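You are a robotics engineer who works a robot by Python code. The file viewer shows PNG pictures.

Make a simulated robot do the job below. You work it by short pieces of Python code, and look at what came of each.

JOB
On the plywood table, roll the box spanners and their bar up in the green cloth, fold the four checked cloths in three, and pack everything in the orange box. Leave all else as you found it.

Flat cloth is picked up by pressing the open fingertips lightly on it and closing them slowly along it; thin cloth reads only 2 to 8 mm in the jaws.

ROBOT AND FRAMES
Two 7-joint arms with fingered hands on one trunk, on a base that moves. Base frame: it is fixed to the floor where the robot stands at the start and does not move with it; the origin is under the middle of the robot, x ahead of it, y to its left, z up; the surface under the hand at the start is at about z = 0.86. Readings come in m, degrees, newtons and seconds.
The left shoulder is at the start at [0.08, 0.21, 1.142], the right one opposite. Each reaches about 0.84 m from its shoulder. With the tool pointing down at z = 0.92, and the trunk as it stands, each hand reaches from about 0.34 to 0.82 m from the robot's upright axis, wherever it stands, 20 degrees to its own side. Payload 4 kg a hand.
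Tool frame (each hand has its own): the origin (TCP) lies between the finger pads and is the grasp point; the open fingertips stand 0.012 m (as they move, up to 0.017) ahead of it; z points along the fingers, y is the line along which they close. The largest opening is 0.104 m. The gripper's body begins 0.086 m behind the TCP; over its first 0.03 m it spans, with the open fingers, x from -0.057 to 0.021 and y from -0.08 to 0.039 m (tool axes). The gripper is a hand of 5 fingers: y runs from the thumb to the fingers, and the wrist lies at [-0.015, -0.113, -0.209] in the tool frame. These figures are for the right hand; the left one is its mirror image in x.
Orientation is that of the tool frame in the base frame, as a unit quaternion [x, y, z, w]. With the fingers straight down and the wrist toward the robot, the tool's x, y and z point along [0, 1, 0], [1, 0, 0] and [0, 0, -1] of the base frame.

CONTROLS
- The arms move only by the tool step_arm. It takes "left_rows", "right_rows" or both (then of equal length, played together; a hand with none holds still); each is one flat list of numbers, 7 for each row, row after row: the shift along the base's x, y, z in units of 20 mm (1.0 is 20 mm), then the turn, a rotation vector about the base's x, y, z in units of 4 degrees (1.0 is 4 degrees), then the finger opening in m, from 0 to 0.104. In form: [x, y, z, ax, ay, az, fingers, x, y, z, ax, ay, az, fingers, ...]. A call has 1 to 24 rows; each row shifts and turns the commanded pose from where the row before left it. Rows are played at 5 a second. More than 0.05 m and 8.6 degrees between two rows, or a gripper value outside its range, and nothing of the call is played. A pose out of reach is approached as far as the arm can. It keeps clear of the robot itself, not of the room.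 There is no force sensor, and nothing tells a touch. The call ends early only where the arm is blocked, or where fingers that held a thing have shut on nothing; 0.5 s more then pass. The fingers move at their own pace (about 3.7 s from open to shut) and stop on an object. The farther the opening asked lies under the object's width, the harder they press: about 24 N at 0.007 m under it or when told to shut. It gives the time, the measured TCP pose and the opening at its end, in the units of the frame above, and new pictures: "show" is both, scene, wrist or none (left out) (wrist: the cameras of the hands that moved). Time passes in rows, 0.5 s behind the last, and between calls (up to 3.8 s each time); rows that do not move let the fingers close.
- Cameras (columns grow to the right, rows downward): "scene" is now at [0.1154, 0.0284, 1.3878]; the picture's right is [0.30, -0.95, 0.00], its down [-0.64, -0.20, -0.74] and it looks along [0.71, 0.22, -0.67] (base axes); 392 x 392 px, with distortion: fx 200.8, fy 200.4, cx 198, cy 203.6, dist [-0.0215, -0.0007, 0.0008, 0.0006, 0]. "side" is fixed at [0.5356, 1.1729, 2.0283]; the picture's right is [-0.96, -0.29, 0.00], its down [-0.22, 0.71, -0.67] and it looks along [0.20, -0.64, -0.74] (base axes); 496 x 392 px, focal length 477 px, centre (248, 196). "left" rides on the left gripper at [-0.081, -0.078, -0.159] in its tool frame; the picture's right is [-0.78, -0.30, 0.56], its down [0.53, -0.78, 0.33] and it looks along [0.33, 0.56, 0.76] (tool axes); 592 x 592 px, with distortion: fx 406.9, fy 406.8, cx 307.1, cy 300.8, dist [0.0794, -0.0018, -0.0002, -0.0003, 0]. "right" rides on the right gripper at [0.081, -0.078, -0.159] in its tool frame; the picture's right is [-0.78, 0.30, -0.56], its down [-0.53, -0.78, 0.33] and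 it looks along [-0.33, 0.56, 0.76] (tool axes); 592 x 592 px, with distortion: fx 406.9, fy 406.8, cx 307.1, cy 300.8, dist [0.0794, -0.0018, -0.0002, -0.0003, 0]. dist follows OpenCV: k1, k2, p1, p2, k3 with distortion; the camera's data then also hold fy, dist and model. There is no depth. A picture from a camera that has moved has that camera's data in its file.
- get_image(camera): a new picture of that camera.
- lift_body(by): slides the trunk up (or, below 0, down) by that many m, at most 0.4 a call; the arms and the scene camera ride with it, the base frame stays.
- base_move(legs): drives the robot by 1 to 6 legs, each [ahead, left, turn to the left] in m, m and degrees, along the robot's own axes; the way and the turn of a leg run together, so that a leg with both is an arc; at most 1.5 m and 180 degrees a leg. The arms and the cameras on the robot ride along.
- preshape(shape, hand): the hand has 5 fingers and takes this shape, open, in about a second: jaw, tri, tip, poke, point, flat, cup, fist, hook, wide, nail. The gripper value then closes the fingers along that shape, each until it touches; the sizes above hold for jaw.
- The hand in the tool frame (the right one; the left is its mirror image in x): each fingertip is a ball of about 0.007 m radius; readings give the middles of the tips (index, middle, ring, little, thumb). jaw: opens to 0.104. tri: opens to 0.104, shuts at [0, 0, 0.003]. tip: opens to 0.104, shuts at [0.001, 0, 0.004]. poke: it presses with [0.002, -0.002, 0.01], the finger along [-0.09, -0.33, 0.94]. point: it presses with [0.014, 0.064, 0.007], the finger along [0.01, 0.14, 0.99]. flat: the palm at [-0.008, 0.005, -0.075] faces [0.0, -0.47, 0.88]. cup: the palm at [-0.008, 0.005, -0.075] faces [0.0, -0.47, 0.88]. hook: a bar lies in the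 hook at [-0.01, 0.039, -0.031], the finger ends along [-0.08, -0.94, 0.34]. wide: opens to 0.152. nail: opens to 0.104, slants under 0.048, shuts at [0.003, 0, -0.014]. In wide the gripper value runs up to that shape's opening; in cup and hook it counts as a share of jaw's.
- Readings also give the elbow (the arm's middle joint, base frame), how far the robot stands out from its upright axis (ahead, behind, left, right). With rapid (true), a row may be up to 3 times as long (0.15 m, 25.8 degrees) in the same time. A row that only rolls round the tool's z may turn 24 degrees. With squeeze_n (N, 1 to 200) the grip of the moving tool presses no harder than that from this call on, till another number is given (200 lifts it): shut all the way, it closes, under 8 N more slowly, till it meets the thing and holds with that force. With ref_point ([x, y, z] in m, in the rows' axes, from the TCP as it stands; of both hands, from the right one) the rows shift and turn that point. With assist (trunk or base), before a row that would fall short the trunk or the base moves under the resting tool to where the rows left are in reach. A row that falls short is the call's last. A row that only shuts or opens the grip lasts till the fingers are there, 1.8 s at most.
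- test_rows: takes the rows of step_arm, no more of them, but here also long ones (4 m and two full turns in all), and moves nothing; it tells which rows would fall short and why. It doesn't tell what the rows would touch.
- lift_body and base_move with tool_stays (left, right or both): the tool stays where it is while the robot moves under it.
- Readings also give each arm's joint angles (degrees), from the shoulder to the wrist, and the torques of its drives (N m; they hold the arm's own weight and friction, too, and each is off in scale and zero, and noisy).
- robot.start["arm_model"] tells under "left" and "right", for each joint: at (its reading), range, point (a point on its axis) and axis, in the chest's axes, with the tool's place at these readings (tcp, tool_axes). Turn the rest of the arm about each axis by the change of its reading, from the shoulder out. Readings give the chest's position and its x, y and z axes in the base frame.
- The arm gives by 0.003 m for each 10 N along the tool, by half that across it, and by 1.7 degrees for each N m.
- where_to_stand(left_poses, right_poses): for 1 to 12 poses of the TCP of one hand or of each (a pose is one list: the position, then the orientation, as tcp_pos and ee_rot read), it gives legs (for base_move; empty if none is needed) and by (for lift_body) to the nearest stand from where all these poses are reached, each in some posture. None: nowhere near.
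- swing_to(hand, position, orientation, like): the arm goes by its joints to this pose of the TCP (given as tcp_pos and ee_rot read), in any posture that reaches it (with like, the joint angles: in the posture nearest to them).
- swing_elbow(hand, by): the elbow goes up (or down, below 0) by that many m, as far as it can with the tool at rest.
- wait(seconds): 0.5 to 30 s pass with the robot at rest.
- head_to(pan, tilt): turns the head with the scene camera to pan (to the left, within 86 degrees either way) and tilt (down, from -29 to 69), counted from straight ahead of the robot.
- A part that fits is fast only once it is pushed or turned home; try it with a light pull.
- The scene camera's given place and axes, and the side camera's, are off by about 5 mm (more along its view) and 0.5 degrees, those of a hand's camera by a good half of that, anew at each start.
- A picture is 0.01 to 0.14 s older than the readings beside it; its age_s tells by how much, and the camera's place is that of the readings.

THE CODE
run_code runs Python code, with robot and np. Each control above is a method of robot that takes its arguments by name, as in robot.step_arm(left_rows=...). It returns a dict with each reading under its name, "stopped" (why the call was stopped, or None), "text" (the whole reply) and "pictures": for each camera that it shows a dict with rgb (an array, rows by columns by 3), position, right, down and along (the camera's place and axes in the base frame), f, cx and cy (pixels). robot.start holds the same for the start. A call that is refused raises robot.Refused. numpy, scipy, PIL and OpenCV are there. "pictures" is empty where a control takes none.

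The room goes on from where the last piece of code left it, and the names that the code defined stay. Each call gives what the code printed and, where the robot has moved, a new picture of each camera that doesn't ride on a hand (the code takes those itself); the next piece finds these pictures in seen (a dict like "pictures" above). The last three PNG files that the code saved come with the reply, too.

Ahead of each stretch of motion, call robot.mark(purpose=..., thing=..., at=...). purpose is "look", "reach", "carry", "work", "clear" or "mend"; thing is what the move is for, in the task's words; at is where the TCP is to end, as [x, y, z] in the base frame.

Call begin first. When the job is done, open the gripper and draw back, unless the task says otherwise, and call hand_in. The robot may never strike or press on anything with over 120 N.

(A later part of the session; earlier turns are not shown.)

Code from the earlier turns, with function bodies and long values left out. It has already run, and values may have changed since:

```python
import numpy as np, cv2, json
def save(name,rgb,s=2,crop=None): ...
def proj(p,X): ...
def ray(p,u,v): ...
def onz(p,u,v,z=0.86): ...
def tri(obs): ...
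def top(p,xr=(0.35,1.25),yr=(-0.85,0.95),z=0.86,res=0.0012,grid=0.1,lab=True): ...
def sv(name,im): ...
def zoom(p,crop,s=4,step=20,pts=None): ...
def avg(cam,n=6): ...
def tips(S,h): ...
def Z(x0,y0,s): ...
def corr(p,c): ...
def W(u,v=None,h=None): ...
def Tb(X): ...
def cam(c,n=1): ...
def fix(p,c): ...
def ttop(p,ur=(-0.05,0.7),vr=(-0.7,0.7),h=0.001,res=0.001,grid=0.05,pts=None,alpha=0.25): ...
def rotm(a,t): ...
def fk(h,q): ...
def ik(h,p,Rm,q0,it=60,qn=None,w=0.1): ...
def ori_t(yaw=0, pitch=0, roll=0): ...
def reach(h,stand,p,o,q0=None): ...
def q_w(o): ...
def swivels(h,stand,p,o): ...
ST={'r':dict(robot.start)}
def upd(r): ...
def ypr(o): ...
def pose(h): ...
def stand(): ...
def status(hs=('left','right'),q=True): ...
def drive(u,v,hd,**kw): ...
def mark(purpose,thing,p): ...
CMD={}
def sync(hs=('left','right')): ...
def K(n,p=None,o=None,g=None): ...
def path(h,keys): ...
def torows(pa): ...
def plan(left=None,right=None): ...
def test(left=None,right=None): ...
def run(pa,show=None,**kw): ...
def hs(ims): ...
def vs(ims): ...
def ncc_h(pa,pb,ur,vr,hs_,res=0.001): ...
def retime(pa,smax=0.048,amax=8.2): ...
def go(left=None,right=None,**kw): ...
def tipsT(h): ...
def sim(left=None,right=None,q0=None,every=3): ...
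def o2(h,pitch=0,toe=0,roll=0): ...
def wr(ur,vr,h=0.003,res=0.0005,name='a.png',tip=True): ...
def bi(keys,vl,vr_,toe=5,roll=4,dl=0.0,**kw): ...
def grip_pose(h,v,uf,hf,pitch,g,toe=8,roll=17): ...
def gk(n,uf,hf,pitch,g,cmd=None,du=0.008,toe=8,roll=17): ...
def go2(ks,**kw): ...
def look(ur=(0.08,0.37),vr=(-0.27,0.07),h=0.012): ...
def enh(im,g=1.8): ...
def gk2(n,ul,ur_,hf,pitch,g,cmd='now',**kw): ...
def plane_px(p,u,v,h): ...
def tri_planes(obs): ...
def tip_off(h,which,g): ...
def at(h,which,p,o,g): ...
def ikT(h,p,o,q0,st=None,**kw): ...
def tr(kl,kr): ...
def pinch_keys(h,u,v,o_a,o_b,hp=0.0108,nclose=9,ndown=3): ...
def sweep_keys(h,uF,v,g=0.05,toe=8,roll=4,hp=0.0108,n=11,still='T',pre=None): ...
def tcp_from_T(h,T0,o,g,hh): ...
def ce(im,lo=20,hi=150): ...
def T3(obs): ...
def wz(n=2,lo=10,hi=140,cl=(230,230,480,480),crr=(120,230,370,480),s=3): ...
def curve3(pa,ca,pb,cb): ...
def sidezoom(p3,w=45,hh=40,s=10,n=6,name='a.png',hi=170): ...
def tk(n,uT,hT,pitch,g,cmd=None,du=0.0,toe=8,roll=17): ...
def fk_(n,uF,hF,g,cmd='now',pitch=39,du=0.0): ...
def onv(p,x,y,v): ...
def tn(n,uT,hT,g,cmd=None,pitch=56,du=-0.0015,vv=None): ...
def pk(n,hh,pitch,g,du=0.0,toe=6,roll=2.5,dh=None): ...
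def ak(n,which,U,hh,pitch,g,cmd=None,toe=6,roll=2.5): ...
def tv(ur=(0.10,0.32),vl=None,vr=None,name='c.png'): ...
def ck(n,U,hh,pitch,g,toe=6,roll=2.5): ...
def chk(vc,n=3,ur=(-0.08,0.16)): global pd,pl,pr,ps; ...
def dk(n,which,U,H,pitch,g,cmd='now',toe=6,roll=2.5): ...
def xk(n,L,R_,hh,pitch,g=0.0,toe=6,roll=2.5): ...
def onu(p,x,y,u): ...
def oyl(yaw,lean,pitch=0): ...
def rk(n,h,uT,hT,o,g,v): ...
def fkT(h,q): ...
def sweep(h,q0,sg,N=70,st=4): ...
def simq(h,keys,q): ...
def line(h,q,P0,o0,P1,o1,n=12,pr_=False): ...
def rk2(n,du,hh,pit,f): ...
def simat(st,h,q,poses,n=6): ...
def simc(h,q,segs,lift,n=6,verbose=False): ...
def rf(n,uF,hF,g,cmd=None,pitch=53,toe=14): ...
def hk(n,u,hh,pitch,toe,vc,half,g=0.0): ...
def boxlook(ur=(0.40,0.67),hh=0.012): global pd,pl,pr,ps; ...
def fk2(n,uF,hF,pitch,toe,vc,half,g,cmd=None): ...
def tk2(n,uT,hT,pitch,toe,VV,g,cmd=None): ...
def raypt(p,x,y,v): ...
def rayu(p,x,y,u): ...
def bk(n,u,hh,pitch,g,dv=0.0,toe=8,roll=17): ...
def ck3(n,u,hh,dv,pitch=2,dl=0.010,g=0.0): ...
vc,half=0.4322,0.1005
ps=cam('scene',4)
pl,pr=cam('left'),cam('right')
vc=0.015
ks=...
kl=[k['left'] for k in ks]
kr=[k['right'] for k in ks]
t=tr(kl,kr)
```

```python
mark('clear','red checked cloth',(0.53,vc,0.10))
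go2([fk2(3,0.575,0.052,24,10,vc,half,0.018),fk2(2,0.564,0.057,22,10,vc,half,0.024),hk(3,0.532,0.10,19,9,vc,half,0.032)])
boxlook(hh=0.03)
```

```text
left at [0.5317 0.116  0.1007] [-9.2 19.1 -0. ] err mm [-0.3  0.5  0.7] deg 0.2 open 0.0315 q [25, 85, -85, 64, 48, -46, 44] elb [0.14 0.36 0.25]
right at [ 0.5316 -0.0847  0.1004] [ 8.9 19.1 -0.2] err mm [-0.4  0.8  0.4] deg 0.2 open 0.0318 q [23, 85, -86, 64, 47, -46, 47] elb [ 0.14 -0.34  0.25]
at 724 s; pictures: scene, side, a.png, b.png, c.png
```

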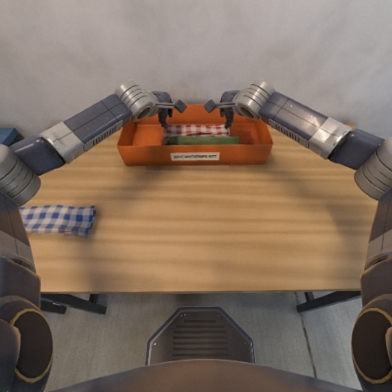

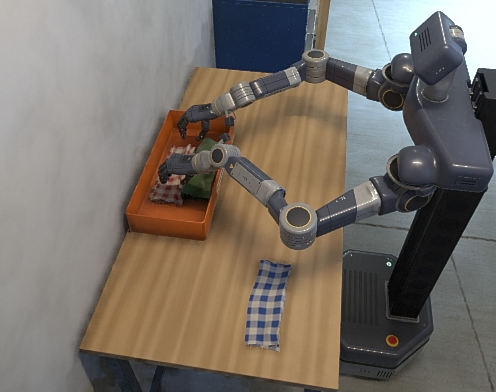

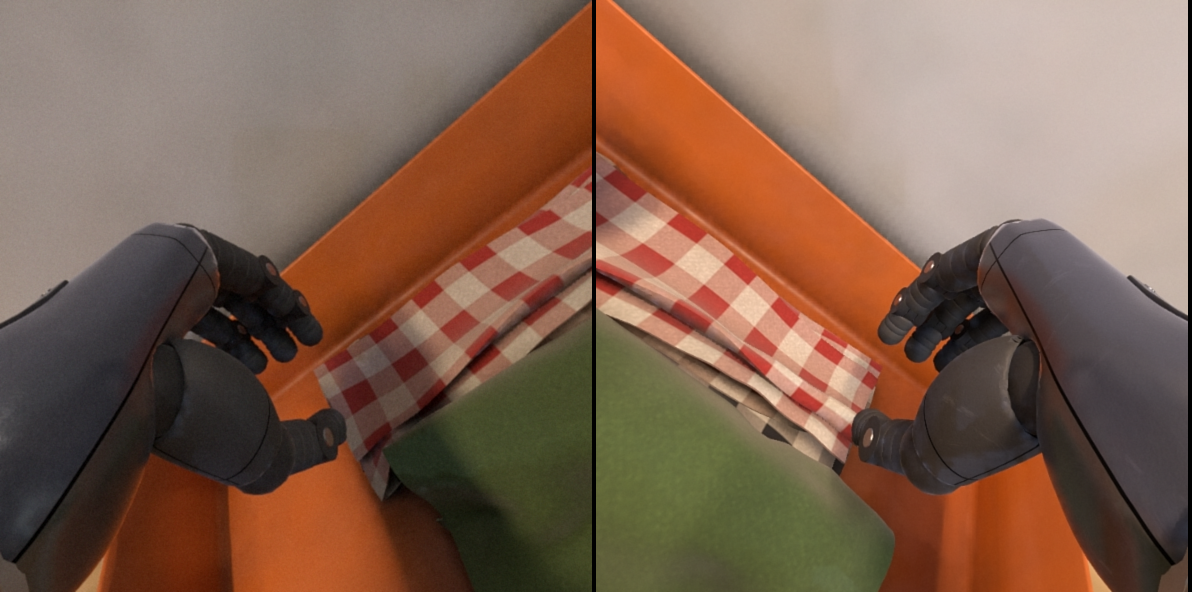

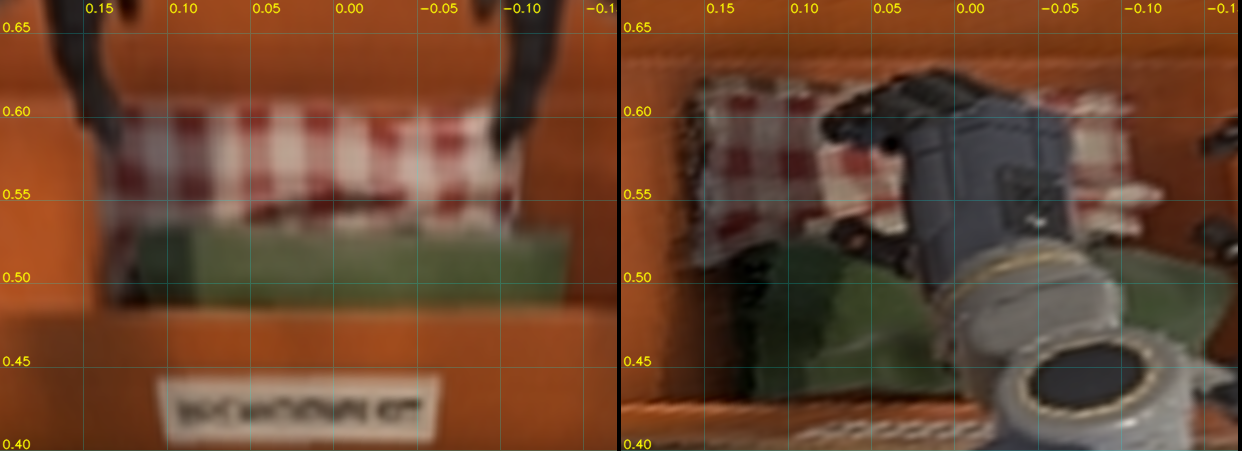

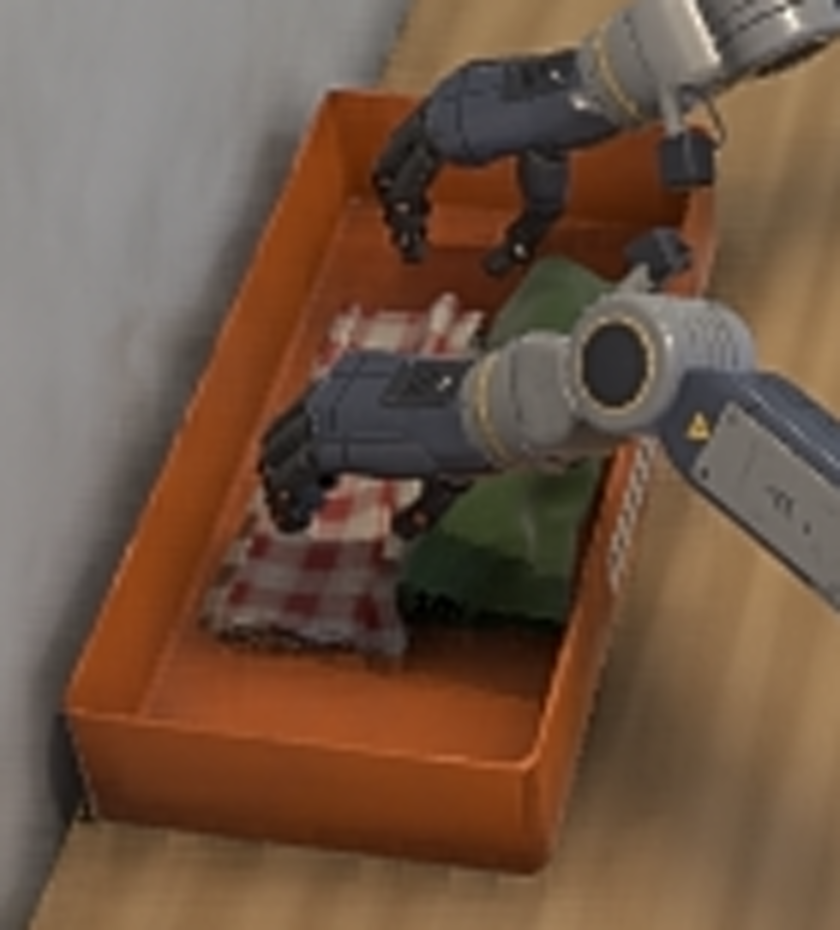

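```python
pr=cam('right',4); a=dict(pr); a['rgb']=ce(pr['rgb'],10,210); sv('c.png',zoom(a,(40,220,320,500),3.6,20))
mark('reach','blue checked cloth',(0.20,0.445,0.14))
go2([hk(2,0.525,0.14,22,10,vc,0.10,0.036)])
r=drive(-0.535,0.445,0.0); sync()
for h in CMD: CMD[h][6]=0.036
status(q=False)
pl,pr=cam('left',2),cam('right',2); ps=cam('scene',4); pd=cam('side',6)
sv('a.png',hs([pl['rgb'],pr['rgb']]))
sv('b.png',np.vstack([hs([ttop(pl,(0.12,0.28),(0.41,0.61),0.004,0.0003,0.02,alpha=0.2),ttop(pr,(0.12,0.28),(0.28,0.48),0.004,0.0003,0.02,alpha=0.2)])]))
```

```text
left at [0.5246 0.1151 0.1404] [-9.9 22.1  0. ] err mm [-0.4  0.1  0.4] deg 0.1 open 0.0355 q [27, 86, -83, 69, 46, -47, 45] elb [0.13 0.37 0.26]
right at [ 0.5245 -0.0842  0.1411] [ 9.8 21.7 -0.2] err mm [-0.5  0.8  1.1] deg 0.4 open 0.035 q [25, 88, -84, 68, 46, -48, 47] elb [ 0.14 -0.35  0.27]
left [0.1948 0.5583 0.1399] [-9.3 22.1 -0.1] open 0.0355 elb [-0.2   0.81  0.26] 
right [0.1966 0.3587 0.1414] [10.5 22.1 -0.3] open 0.035 elb [-0.19  0.09  0.27] 
t 728.0 stand [-0.535  0.443  0.4    0.001] stopped None
at 728 s; pictures: scene, side, c.png, a.png, b.png
```

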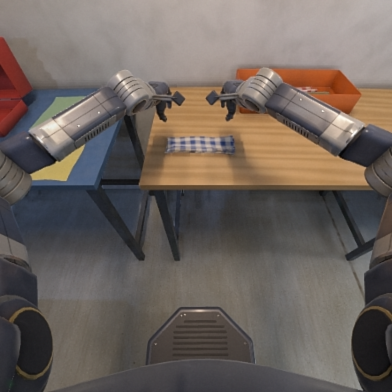

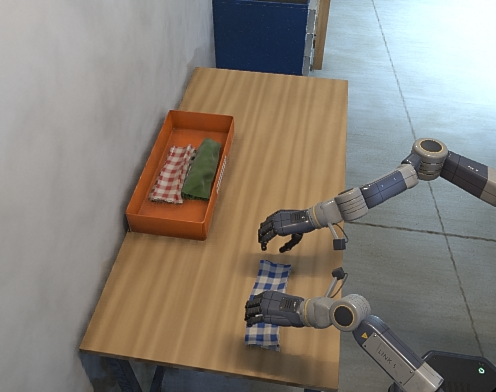

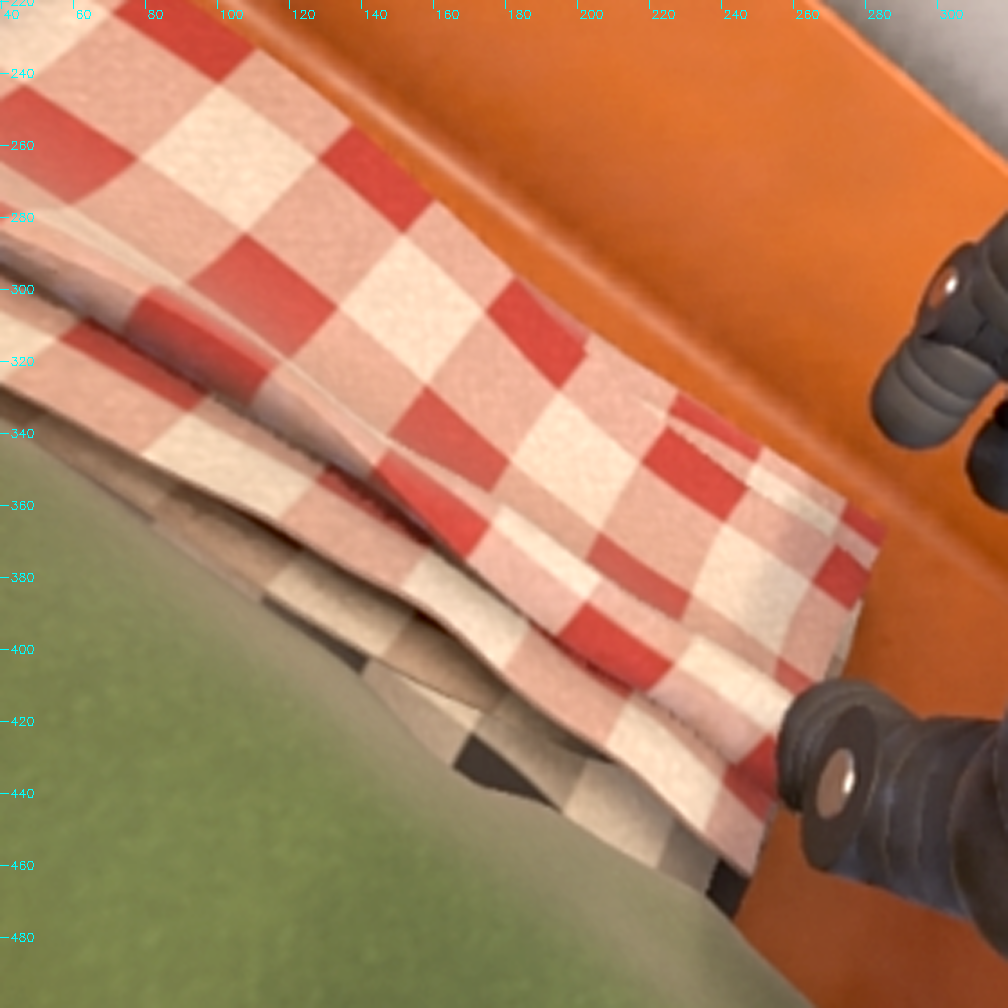

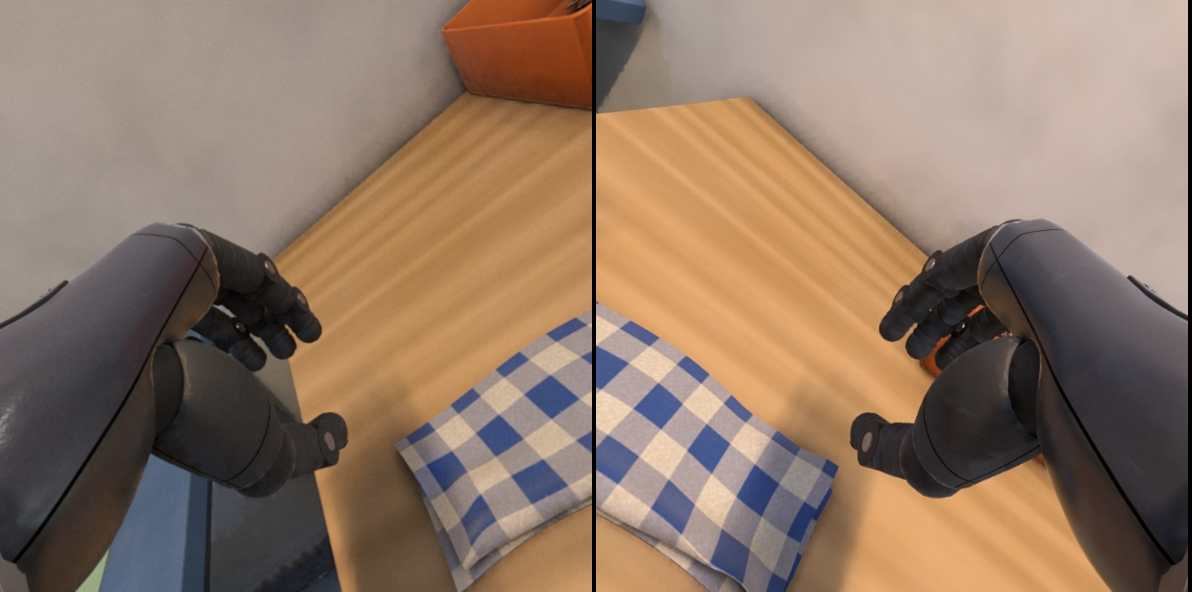

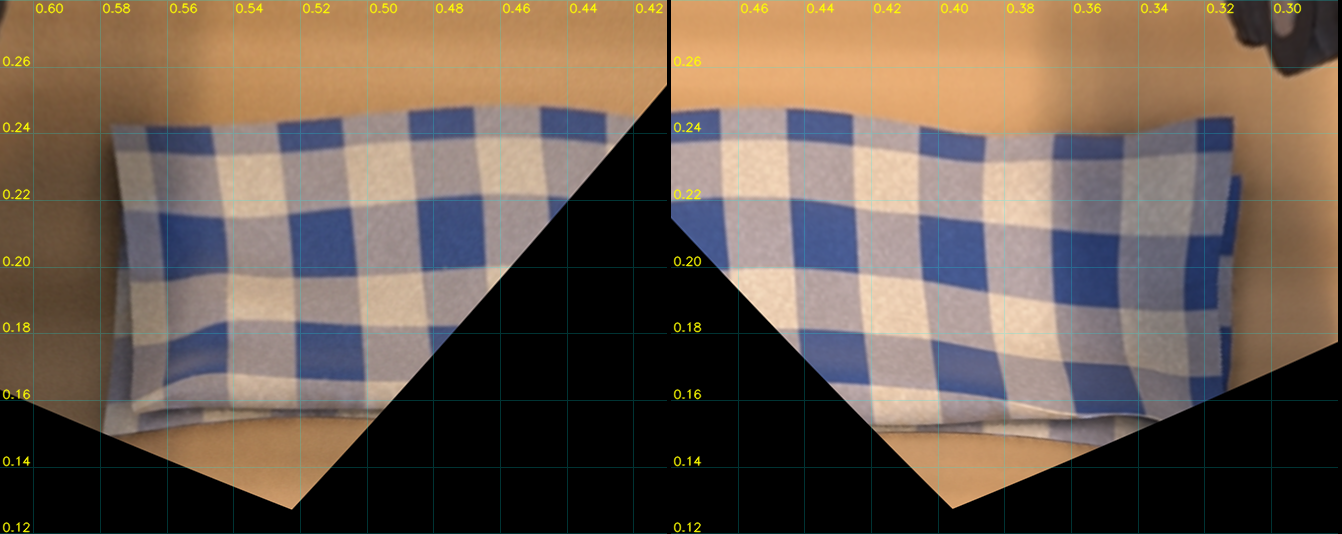

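```python
VT={'left':0.545,'right':0.346}; UT={'left':0.187,'right':0.181}
mark('reach','blue checked cloth',(0.21,0.445,0.025))
go2([tk2(5,UT,0.028,22,10,VT,0.04),tk2(3,UT,{'left':0.0113,'right':0.011},22,10,VT,0.04)])
mark('carry','blue checked cloth',(0.07,0.445,0.03))
ks=[tk2(10,{'left':0.039,'right':0.040},{'left':0.0108,'right':0.0105},28,11,VT,0.066),tk2(2,0.035,0.029,29,11,VT,0.066),tk2(3,-0.016,0.026,34,12,{'left':0.551,'right':0.340},0.066)]
go2(ks)
pl,pr=cam('left',2),cam('right',2); ps=cam('scene',4)
sv('a.png',hs([pl['rgb'],pr['rgb']]))
sv('c.png',hs([ttop(pl,(-0.04,0.13),(0.41,0.61),0.002,0.0003,0.02,alpha=0.2),ttop(pr,(-0.04,0.13),(0.28,0.48),0.002,0.0003,0.02,alpha=0.2)]))
sv('b.png',ttop(ps,(-0.04,0.13),(0.27,0.61),0.003,0.0004,0.02,alpha=0.2))
```

```text
left at [0.211  0.5394 0.025 ] [-9.8 22.   0.1] err mm [ 0.4 -1.5  0.8] deg 0.2 open 0.0393 q [22, 74, -87, 59, 33, -36, 51] elb [-0.2   0.78  0.2 ]
right at [0.2047 0.3477 0.025 ] [10.  21.9 -0.1] err mm [ 0.1 -2.4  1.1] deg 0.2 open 0.0387 q [24, 75, -89, 62, 32, -37, 54] elb [-0.19  0.1   0.21]
left at [0.0151 0.5429 0.0508] [-11.6  34.   -0.1] err mm [ 0.3 -1.6 -0.1] deg 0.4 open 0.0645 q [53, 56, -99, 113, -6, -54, 67] elb [-0.32  0.87  0.12]
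right at [0.0154 0.3443 0.0493] [11.8 34.   0.4] err mm [ 0.6 -2.2 -1.6] deg 0.3 open 0.0673 q [54, 58, -100, 114, -6, -54, 70] elb [-0.32  0.01  0.13]
at 735 s; pictures: scene, side, a.png, c.png, b.png
```

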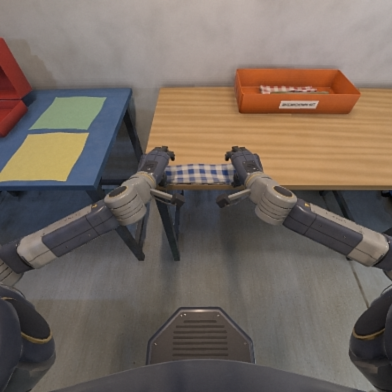

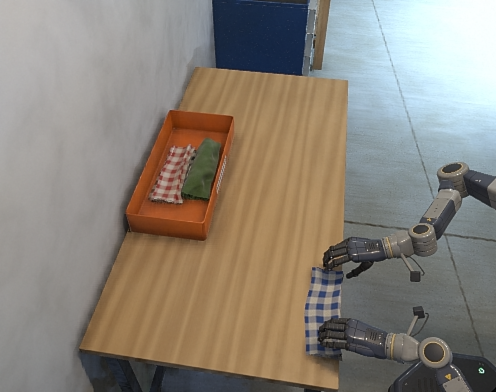

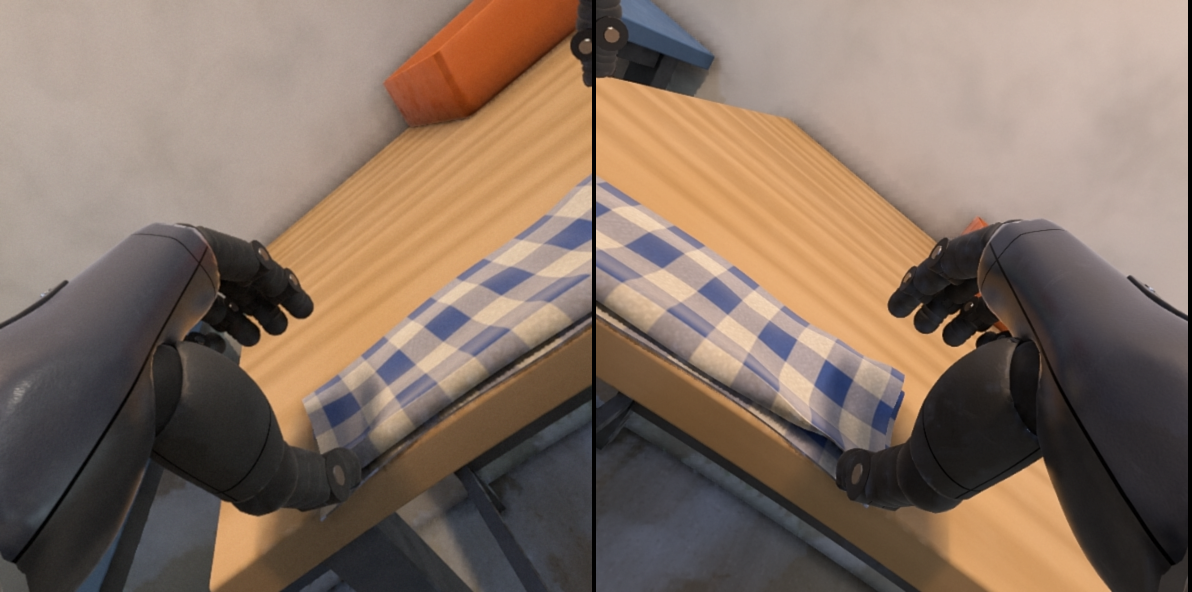

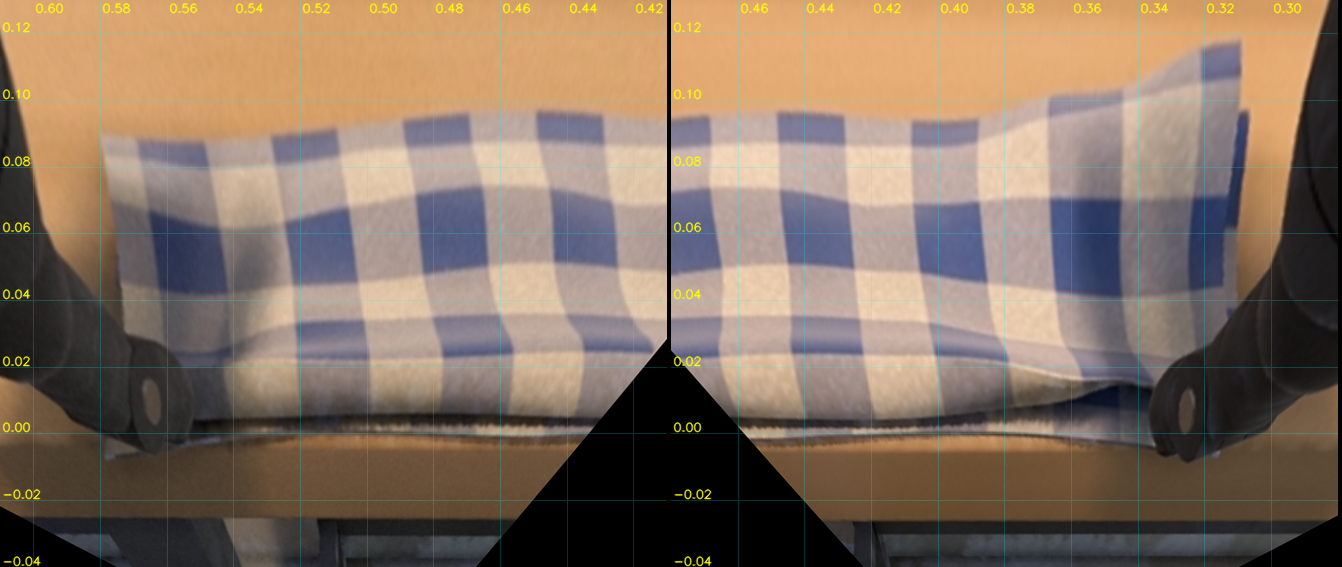

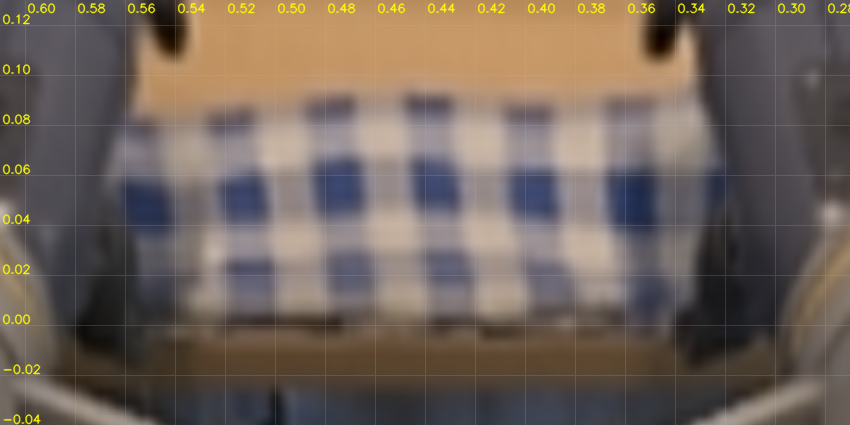

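```python
VN={'left':0.547,'right':0.348}
mark('reach','blue checked cloth',(0.0,0.446,-0.019))
go2([rf(5,0.029,0.027,0.066),rf(3,0.030,0.0108,0.066),rf(3,0.0115,0.0108,0.066)])
pl,pr=cam('left'),cam('right'); sv('d.png',hs([pl['rgb'][200:520,150:500],pr['rgb'][200:520,90:440]]))
mark('work','blue checked cloth',(-0.009,0.446,0.009))
go2([rf(8,0.009,0.011,0.021),rf(4,-0.001,0.0118,0.002),rf(2,-0.002,0.0128,0.001,cmd=0.0)],squeeze_n=14)
pl,pr=cam('left',2),cam('right',2)
a=dict(pl); a['rgb']=ce(pl['rgb'],0,200); b=dict(pr); b['rgb']=ce(pr['rgb'],0,200)
sv('a.png',hs([zoom(a,(200,260,420,460),3,20),zoom(b,(170,260,390,460),3,20)]))
ps=cam('scene',8); sv('c.png',ttop(ps,(-0.05,0.11),(0.27,0.61),0.008,0.0004,0.02,alpha=0.2))
print(ST['r']['left_fingertips'],ST['r']['right_fingertips'])
```

```text
left at [-0.0151  0.5521 -0.0187] [-13.8  52.8  -0.1] err mm [-0.3 -1.5  0.2] deg 0.2 open 0.065 q [89, 31, -127, 103, -79, -26, 105] elb [-0.47  0.82  0.03]
right at [-0.0144  0.3394 -0.0199] [13.4 52.9  0.6] err mm [ 0.4 -2.1 -1. ] deg 0.4 open 0.068 q [86, 33, -127, 103, -78, -30, 106] elb [-0.46  0.06  0.04]
left at [-0.0096  0.5465  0.0103] [-14.  53.  -0.] err mm [-0.3 -2.4  1.2] deg 0.0 open 0.0 q [84, 32, -122, 107, -66, -26, 93] elb [-0.46  0.82  0.03]
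right at [-0.0084  0.3436  0.0083] [13.7 53.2  0.5] err mm [ 0.9 -2.5 -0.8] deg 0.3 open 0.006 q [83, 33, -122, 106, -68, -30, 96] elb [-0.45  0.06  0.04]
[[-0.0037, 0.005, 0.0055], [0.0106, 0.0061, 0.0046], [0.0285, 0.0004, -0.0002], [0.043, 0.0018, -0.0123], [0.0003, -0.0097, 0.0039]] [[0.007, 0.0108, 0.0037], [-0.011, 0.009, 0.0031], [-0.0276, 0.0054, 0.0003], [-0.0428, 0.0069, -0.0117], [0.0003, -0.0056, 0.0009]]
at 741 s; pictures: scene, side, d.png, a.png, c.png
```

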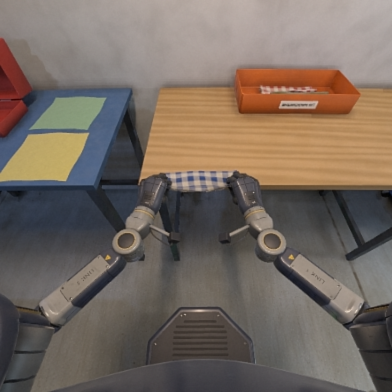

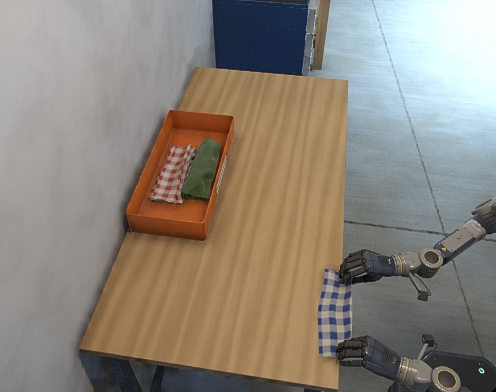

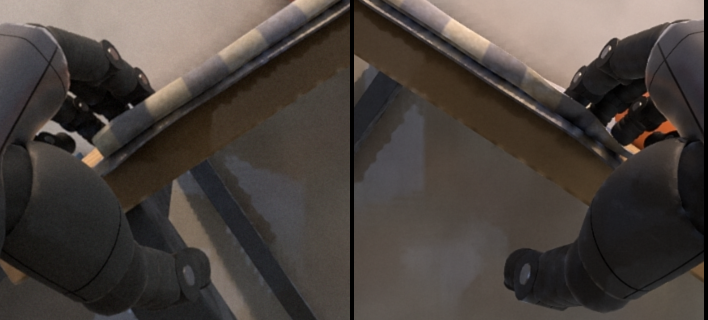

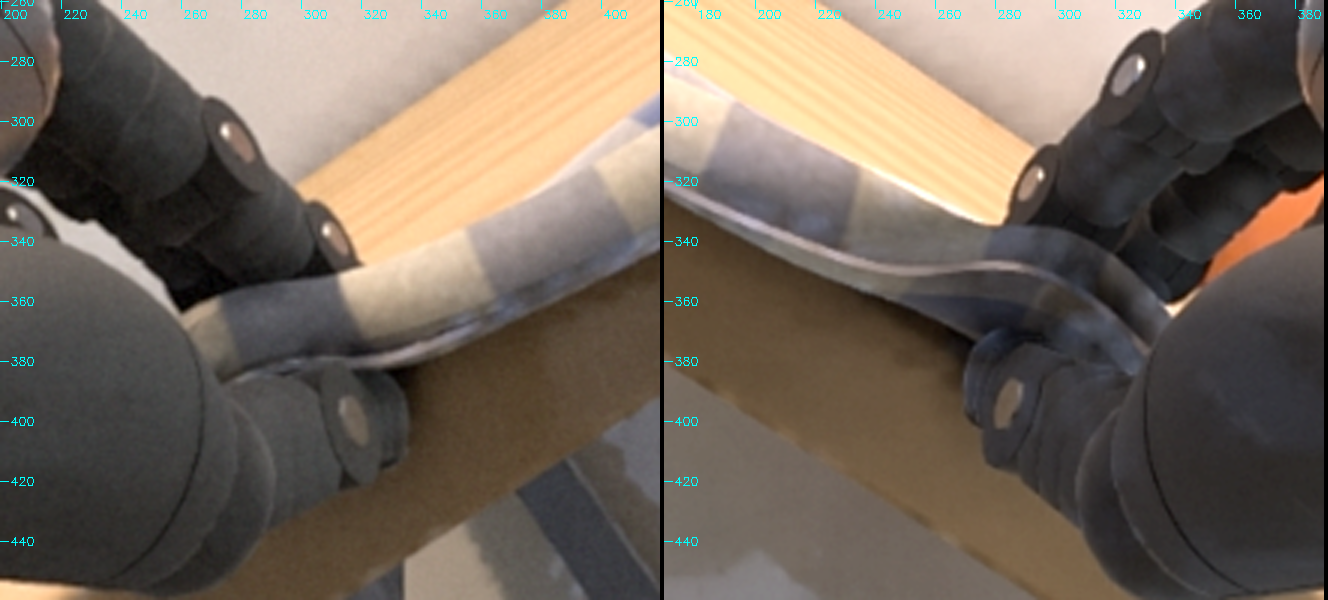

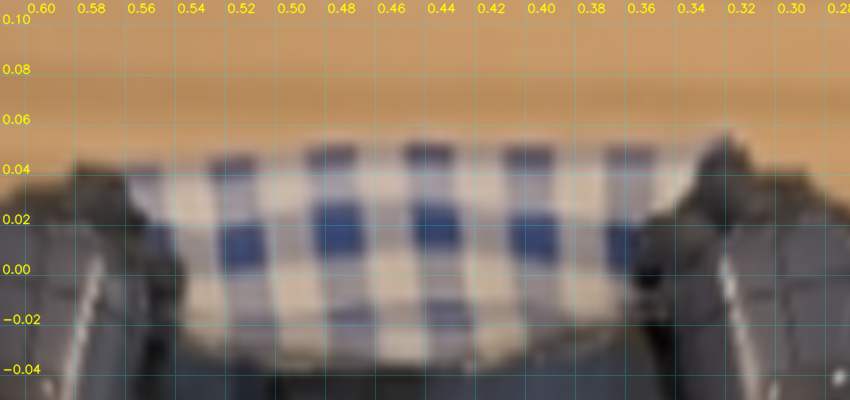

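```python
vc,half=0.4475,0.1012
mark('carry','blue checked cloth',(0.11,vc,0.21))
go2([hk(4,-0.004,0.04,53,14,vc,half),hk(3,0.03,0.11,49,13,vc,half),hk(4,0.11,0.21,42,12,vc,half)])
pl,pr=cam('left'),cam('right'); sv('a.png',hs([pl['rgb'],pr['rgb']]))
pd=sidezoom((0.11,vc,0.17),50,55,8,name='b.png',hi=200)
ps=cam('scene',4); sv('c.png',zoom(ps,(130,70,270,190),6,20))
```

```text
left at [0.1098 0.547  0.2106] [-11.8  42.3  -0. ] err mm [-0.2 -1.7  0.6] deg 0.4 open 0.0 q [42, 79, -79, 102, 16, -51, 64] elb [-0.25  0.86  0.22]
right at [0.1105 0.3445 0.2091] [11.9 42.   0.2] err mm [ 0.5 -1.8 -0.9] deg 0.2 open 0.006 q [42, 77, -78, 102, 16, -52, 63] elb [-0.25  0.02  0.22]
at 745 s; pictures: scene, side, a.png, b.png, c.png
```

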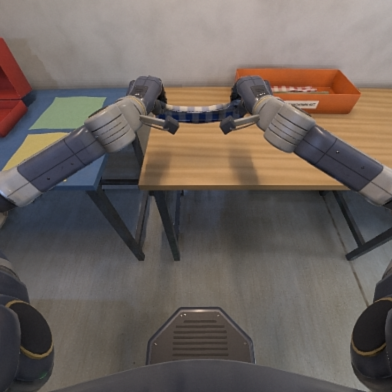

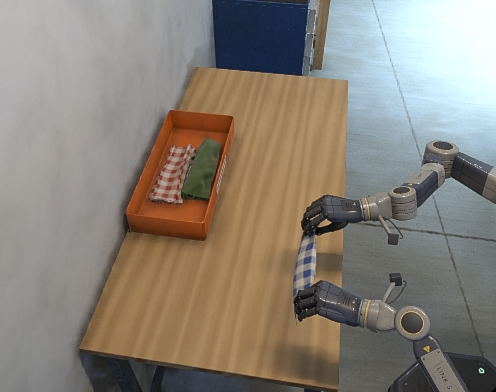

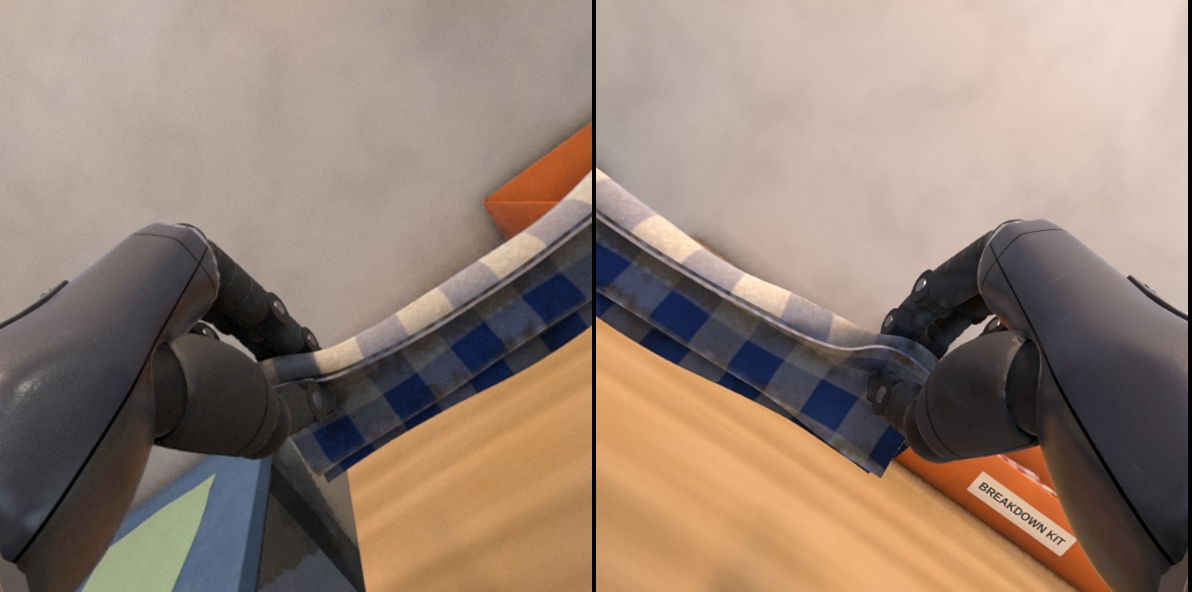

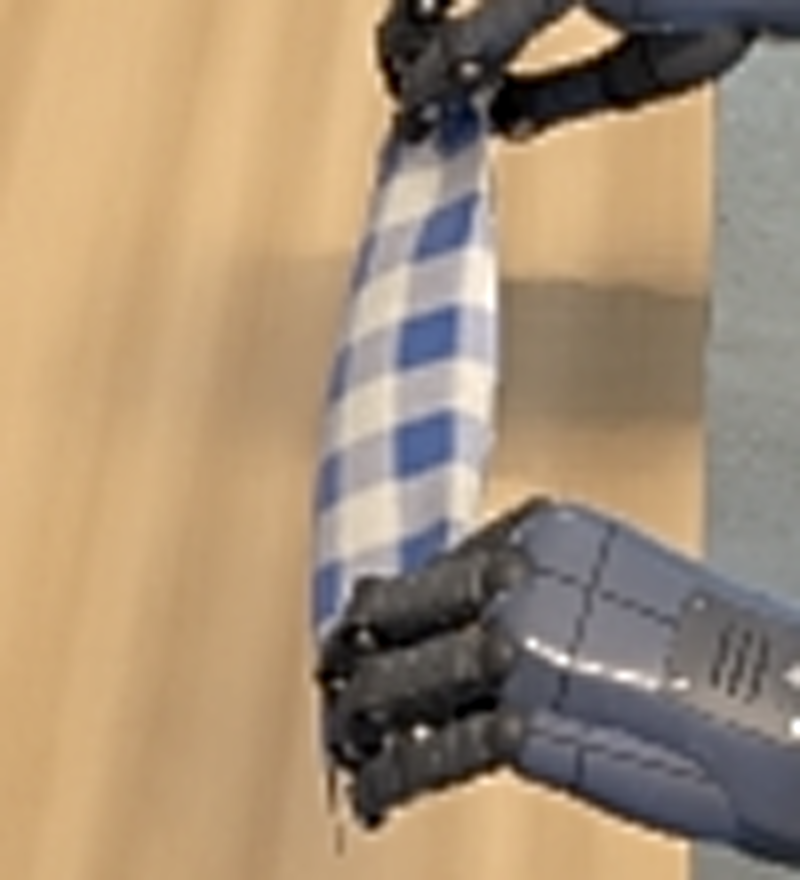

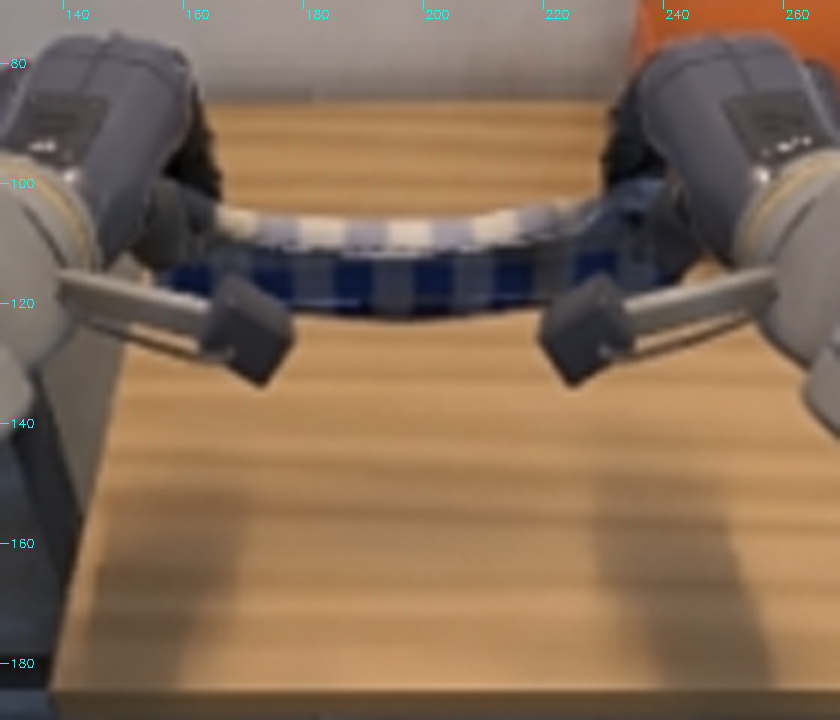

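```python
mark('carry','blue checked cloth',(0.44,0.02,0.21))
r=drive(-0.205,0.02,0.0); sync()
for h in CMD: CMD[h][6]=0.0
status(q=False)
pl,pr=cam('left'),cam('right'); sv('d.png',hs([pl['rgb'],pr['rgb']]))
pd=sidezoom((0.45,0.02,0.15),45,45,9,name='b.png',hi=200)
vc=0.016
ks=[hk(3,0.535,0.195,41,12,vc,half),hk(3,0.604,0.14,40,11,vc,half),hk(2,0.612,0.098,39,11,vc,half),hk(4,0.594,0.066,33,10,vc,half),hk(4,0.573,0.050,28,10,vc,half)]
kl=[k['left'] for k in ks]; kr=[k['right'] for k in ks]
t=tr(kl,kr); print(t)
```

```text
left [0.4446 0.1202 0.2096] [-13.2  42.1   0.2] open 0.0 elb [0.09 0.44 0.22] 
right [ 0.4415 -0.0826  0.2088] [10.7 42.1  0.1] open 0.006 elb [ 0.08 -0.39  0.21] 
t 748.3 stand [-0.2    0.027 -0.4    0.001] stopped None
(16, 'every row is in reach')
at 748 s; pictures: scene, side, d.png, b.png
```

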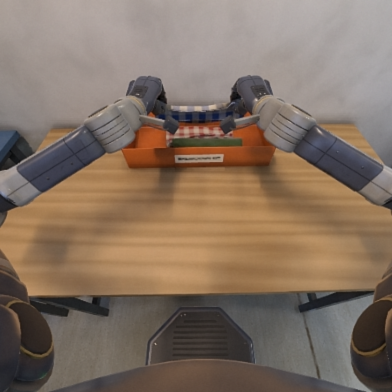

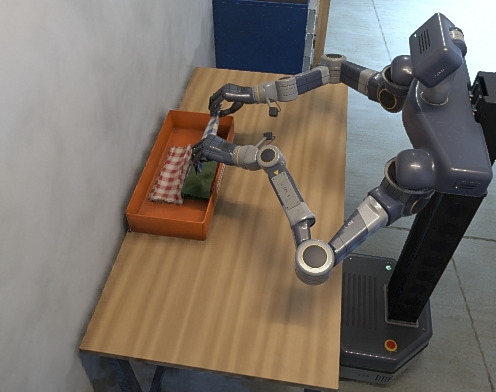

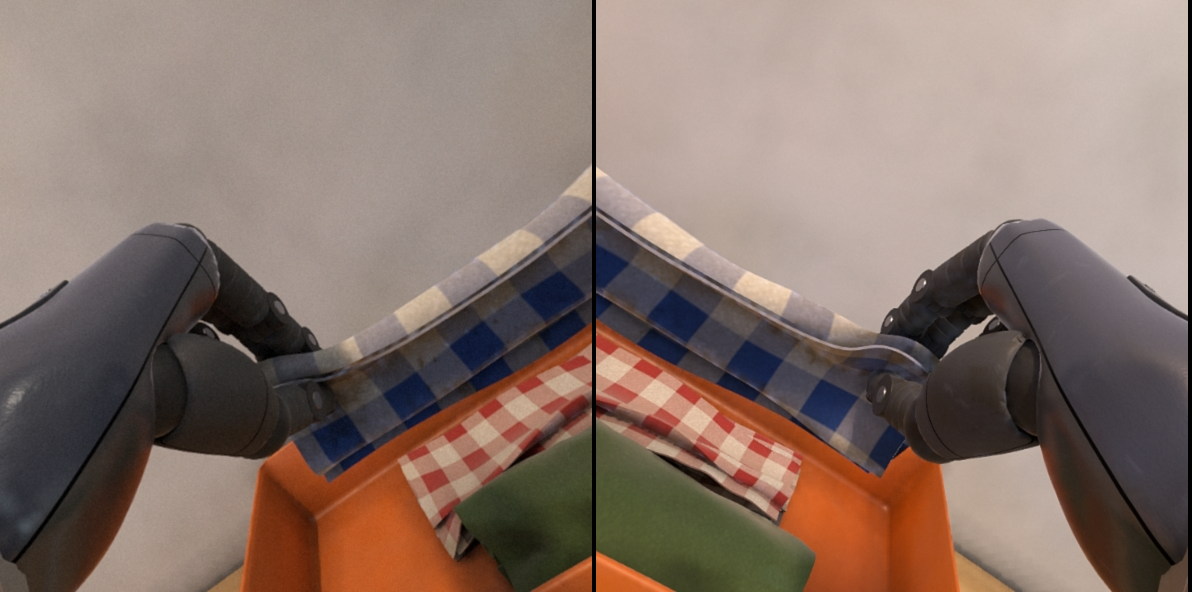

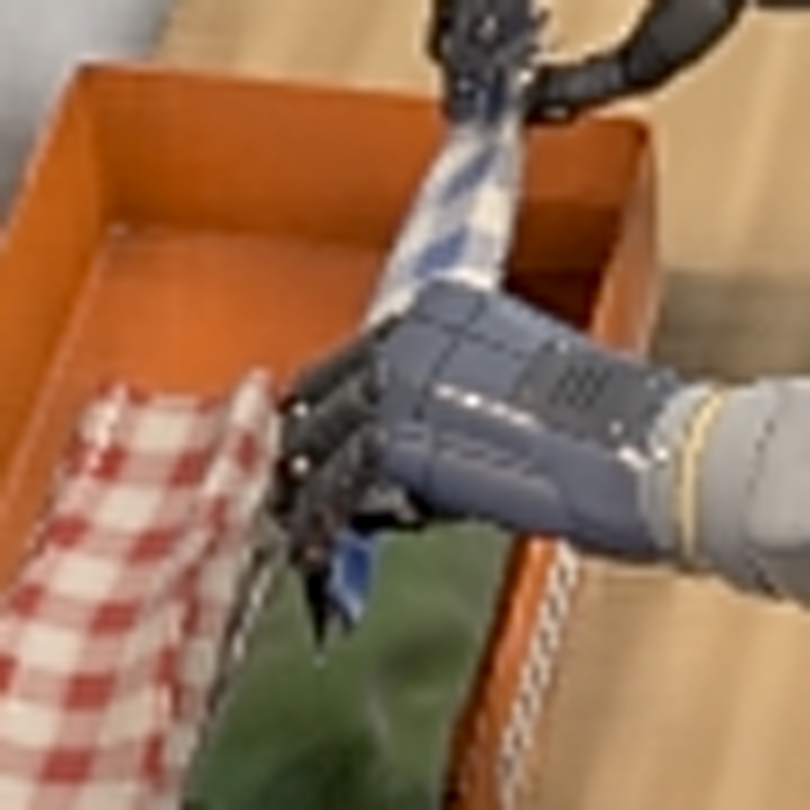

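```python
mark('carry','blue checked cloth',(0.573,vc,0.05))
go(kl,kr); boxlook(hh=0.04)
```

```text
left at [0.5734 0.1171 0.0497] [-10.1  27.8   0.2] err mm [ 0.4 -0.1 -0.3] deg 0.3 open 0.0 q [21, 75, -86, 56, 27, -32, 55] elb [0.15 0.36 0.2 ]
right at [ 0.5733 -0.0849  0.0498] [ 9.9 28.   0.3] err mm [ 0.3  0.3 -0.2] deg 0.2 open 0.006 q [22, 75, -86, 56, 30, -30, 52] elb [ 0.14 -0.31  0.2 ]
at 752 s; pictures: scene, side, a.png, b.png, c.png
```

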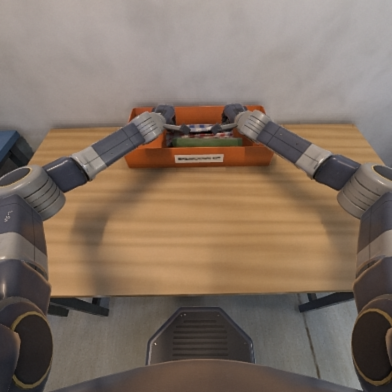

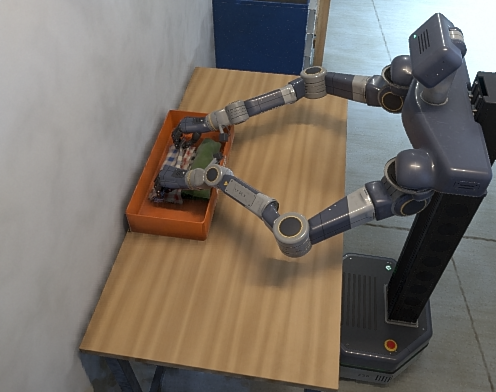

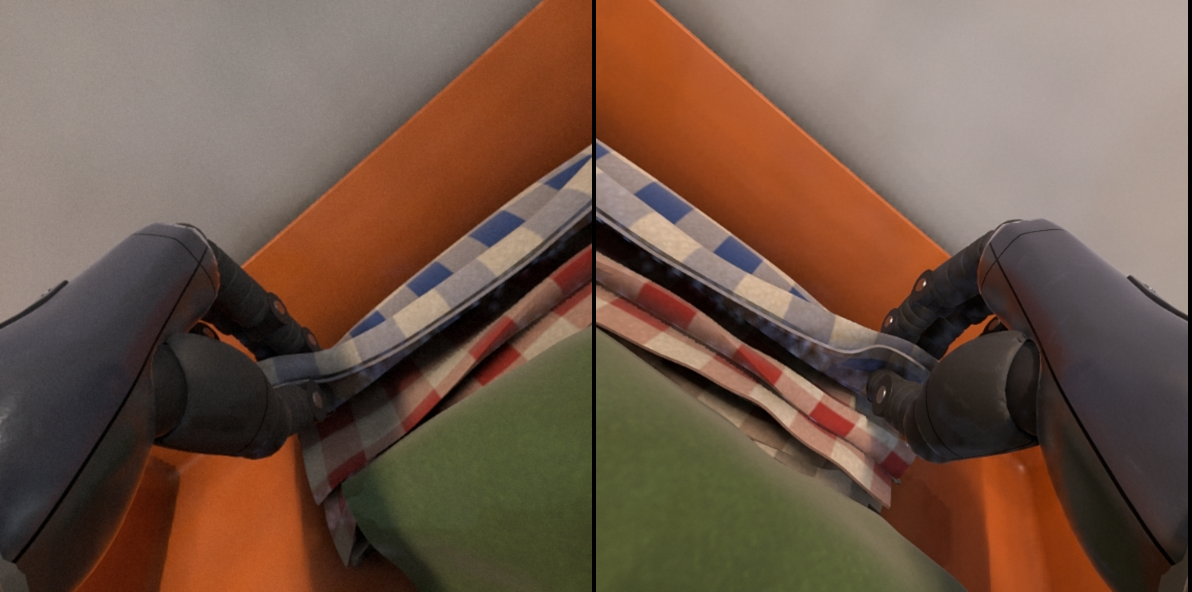

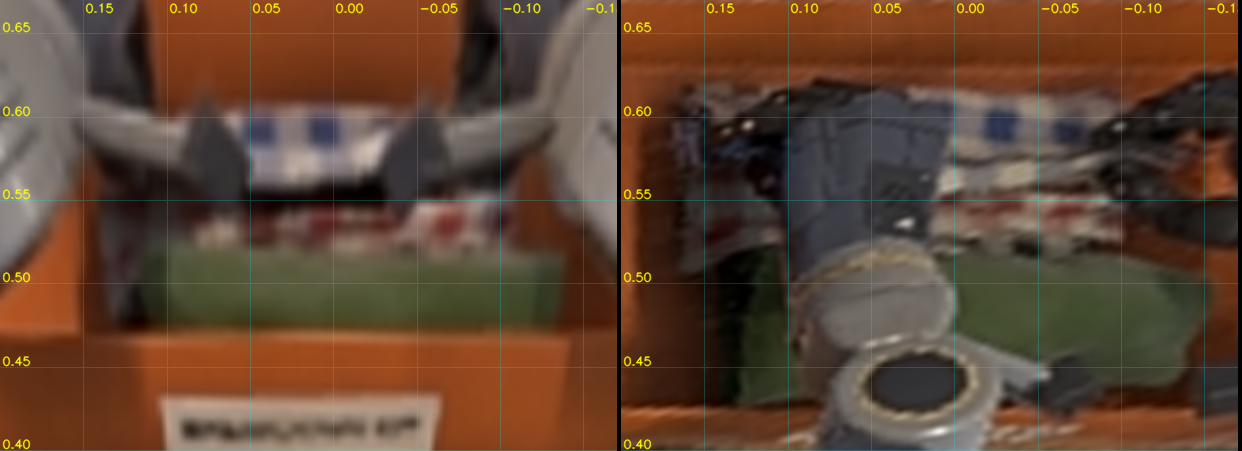

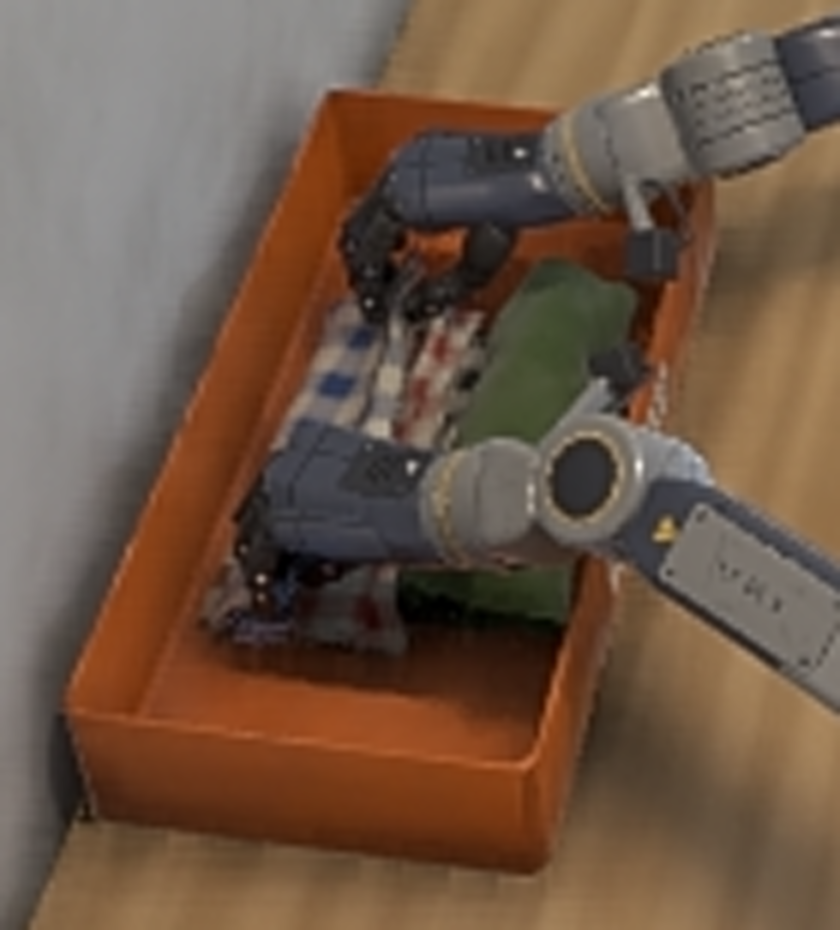

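```python
pd=sidezoom((0.59,0.13,0.03),20,16,22,n=16,name='a.png',hi=140)
d=dict(pd); d['rgb']=ce(pd['rgb'],10,170); sv('b.png',zoom(d,(155,135,200,180),20,5))
```

```text
at 752 s; pictures: a.png, b.png
```

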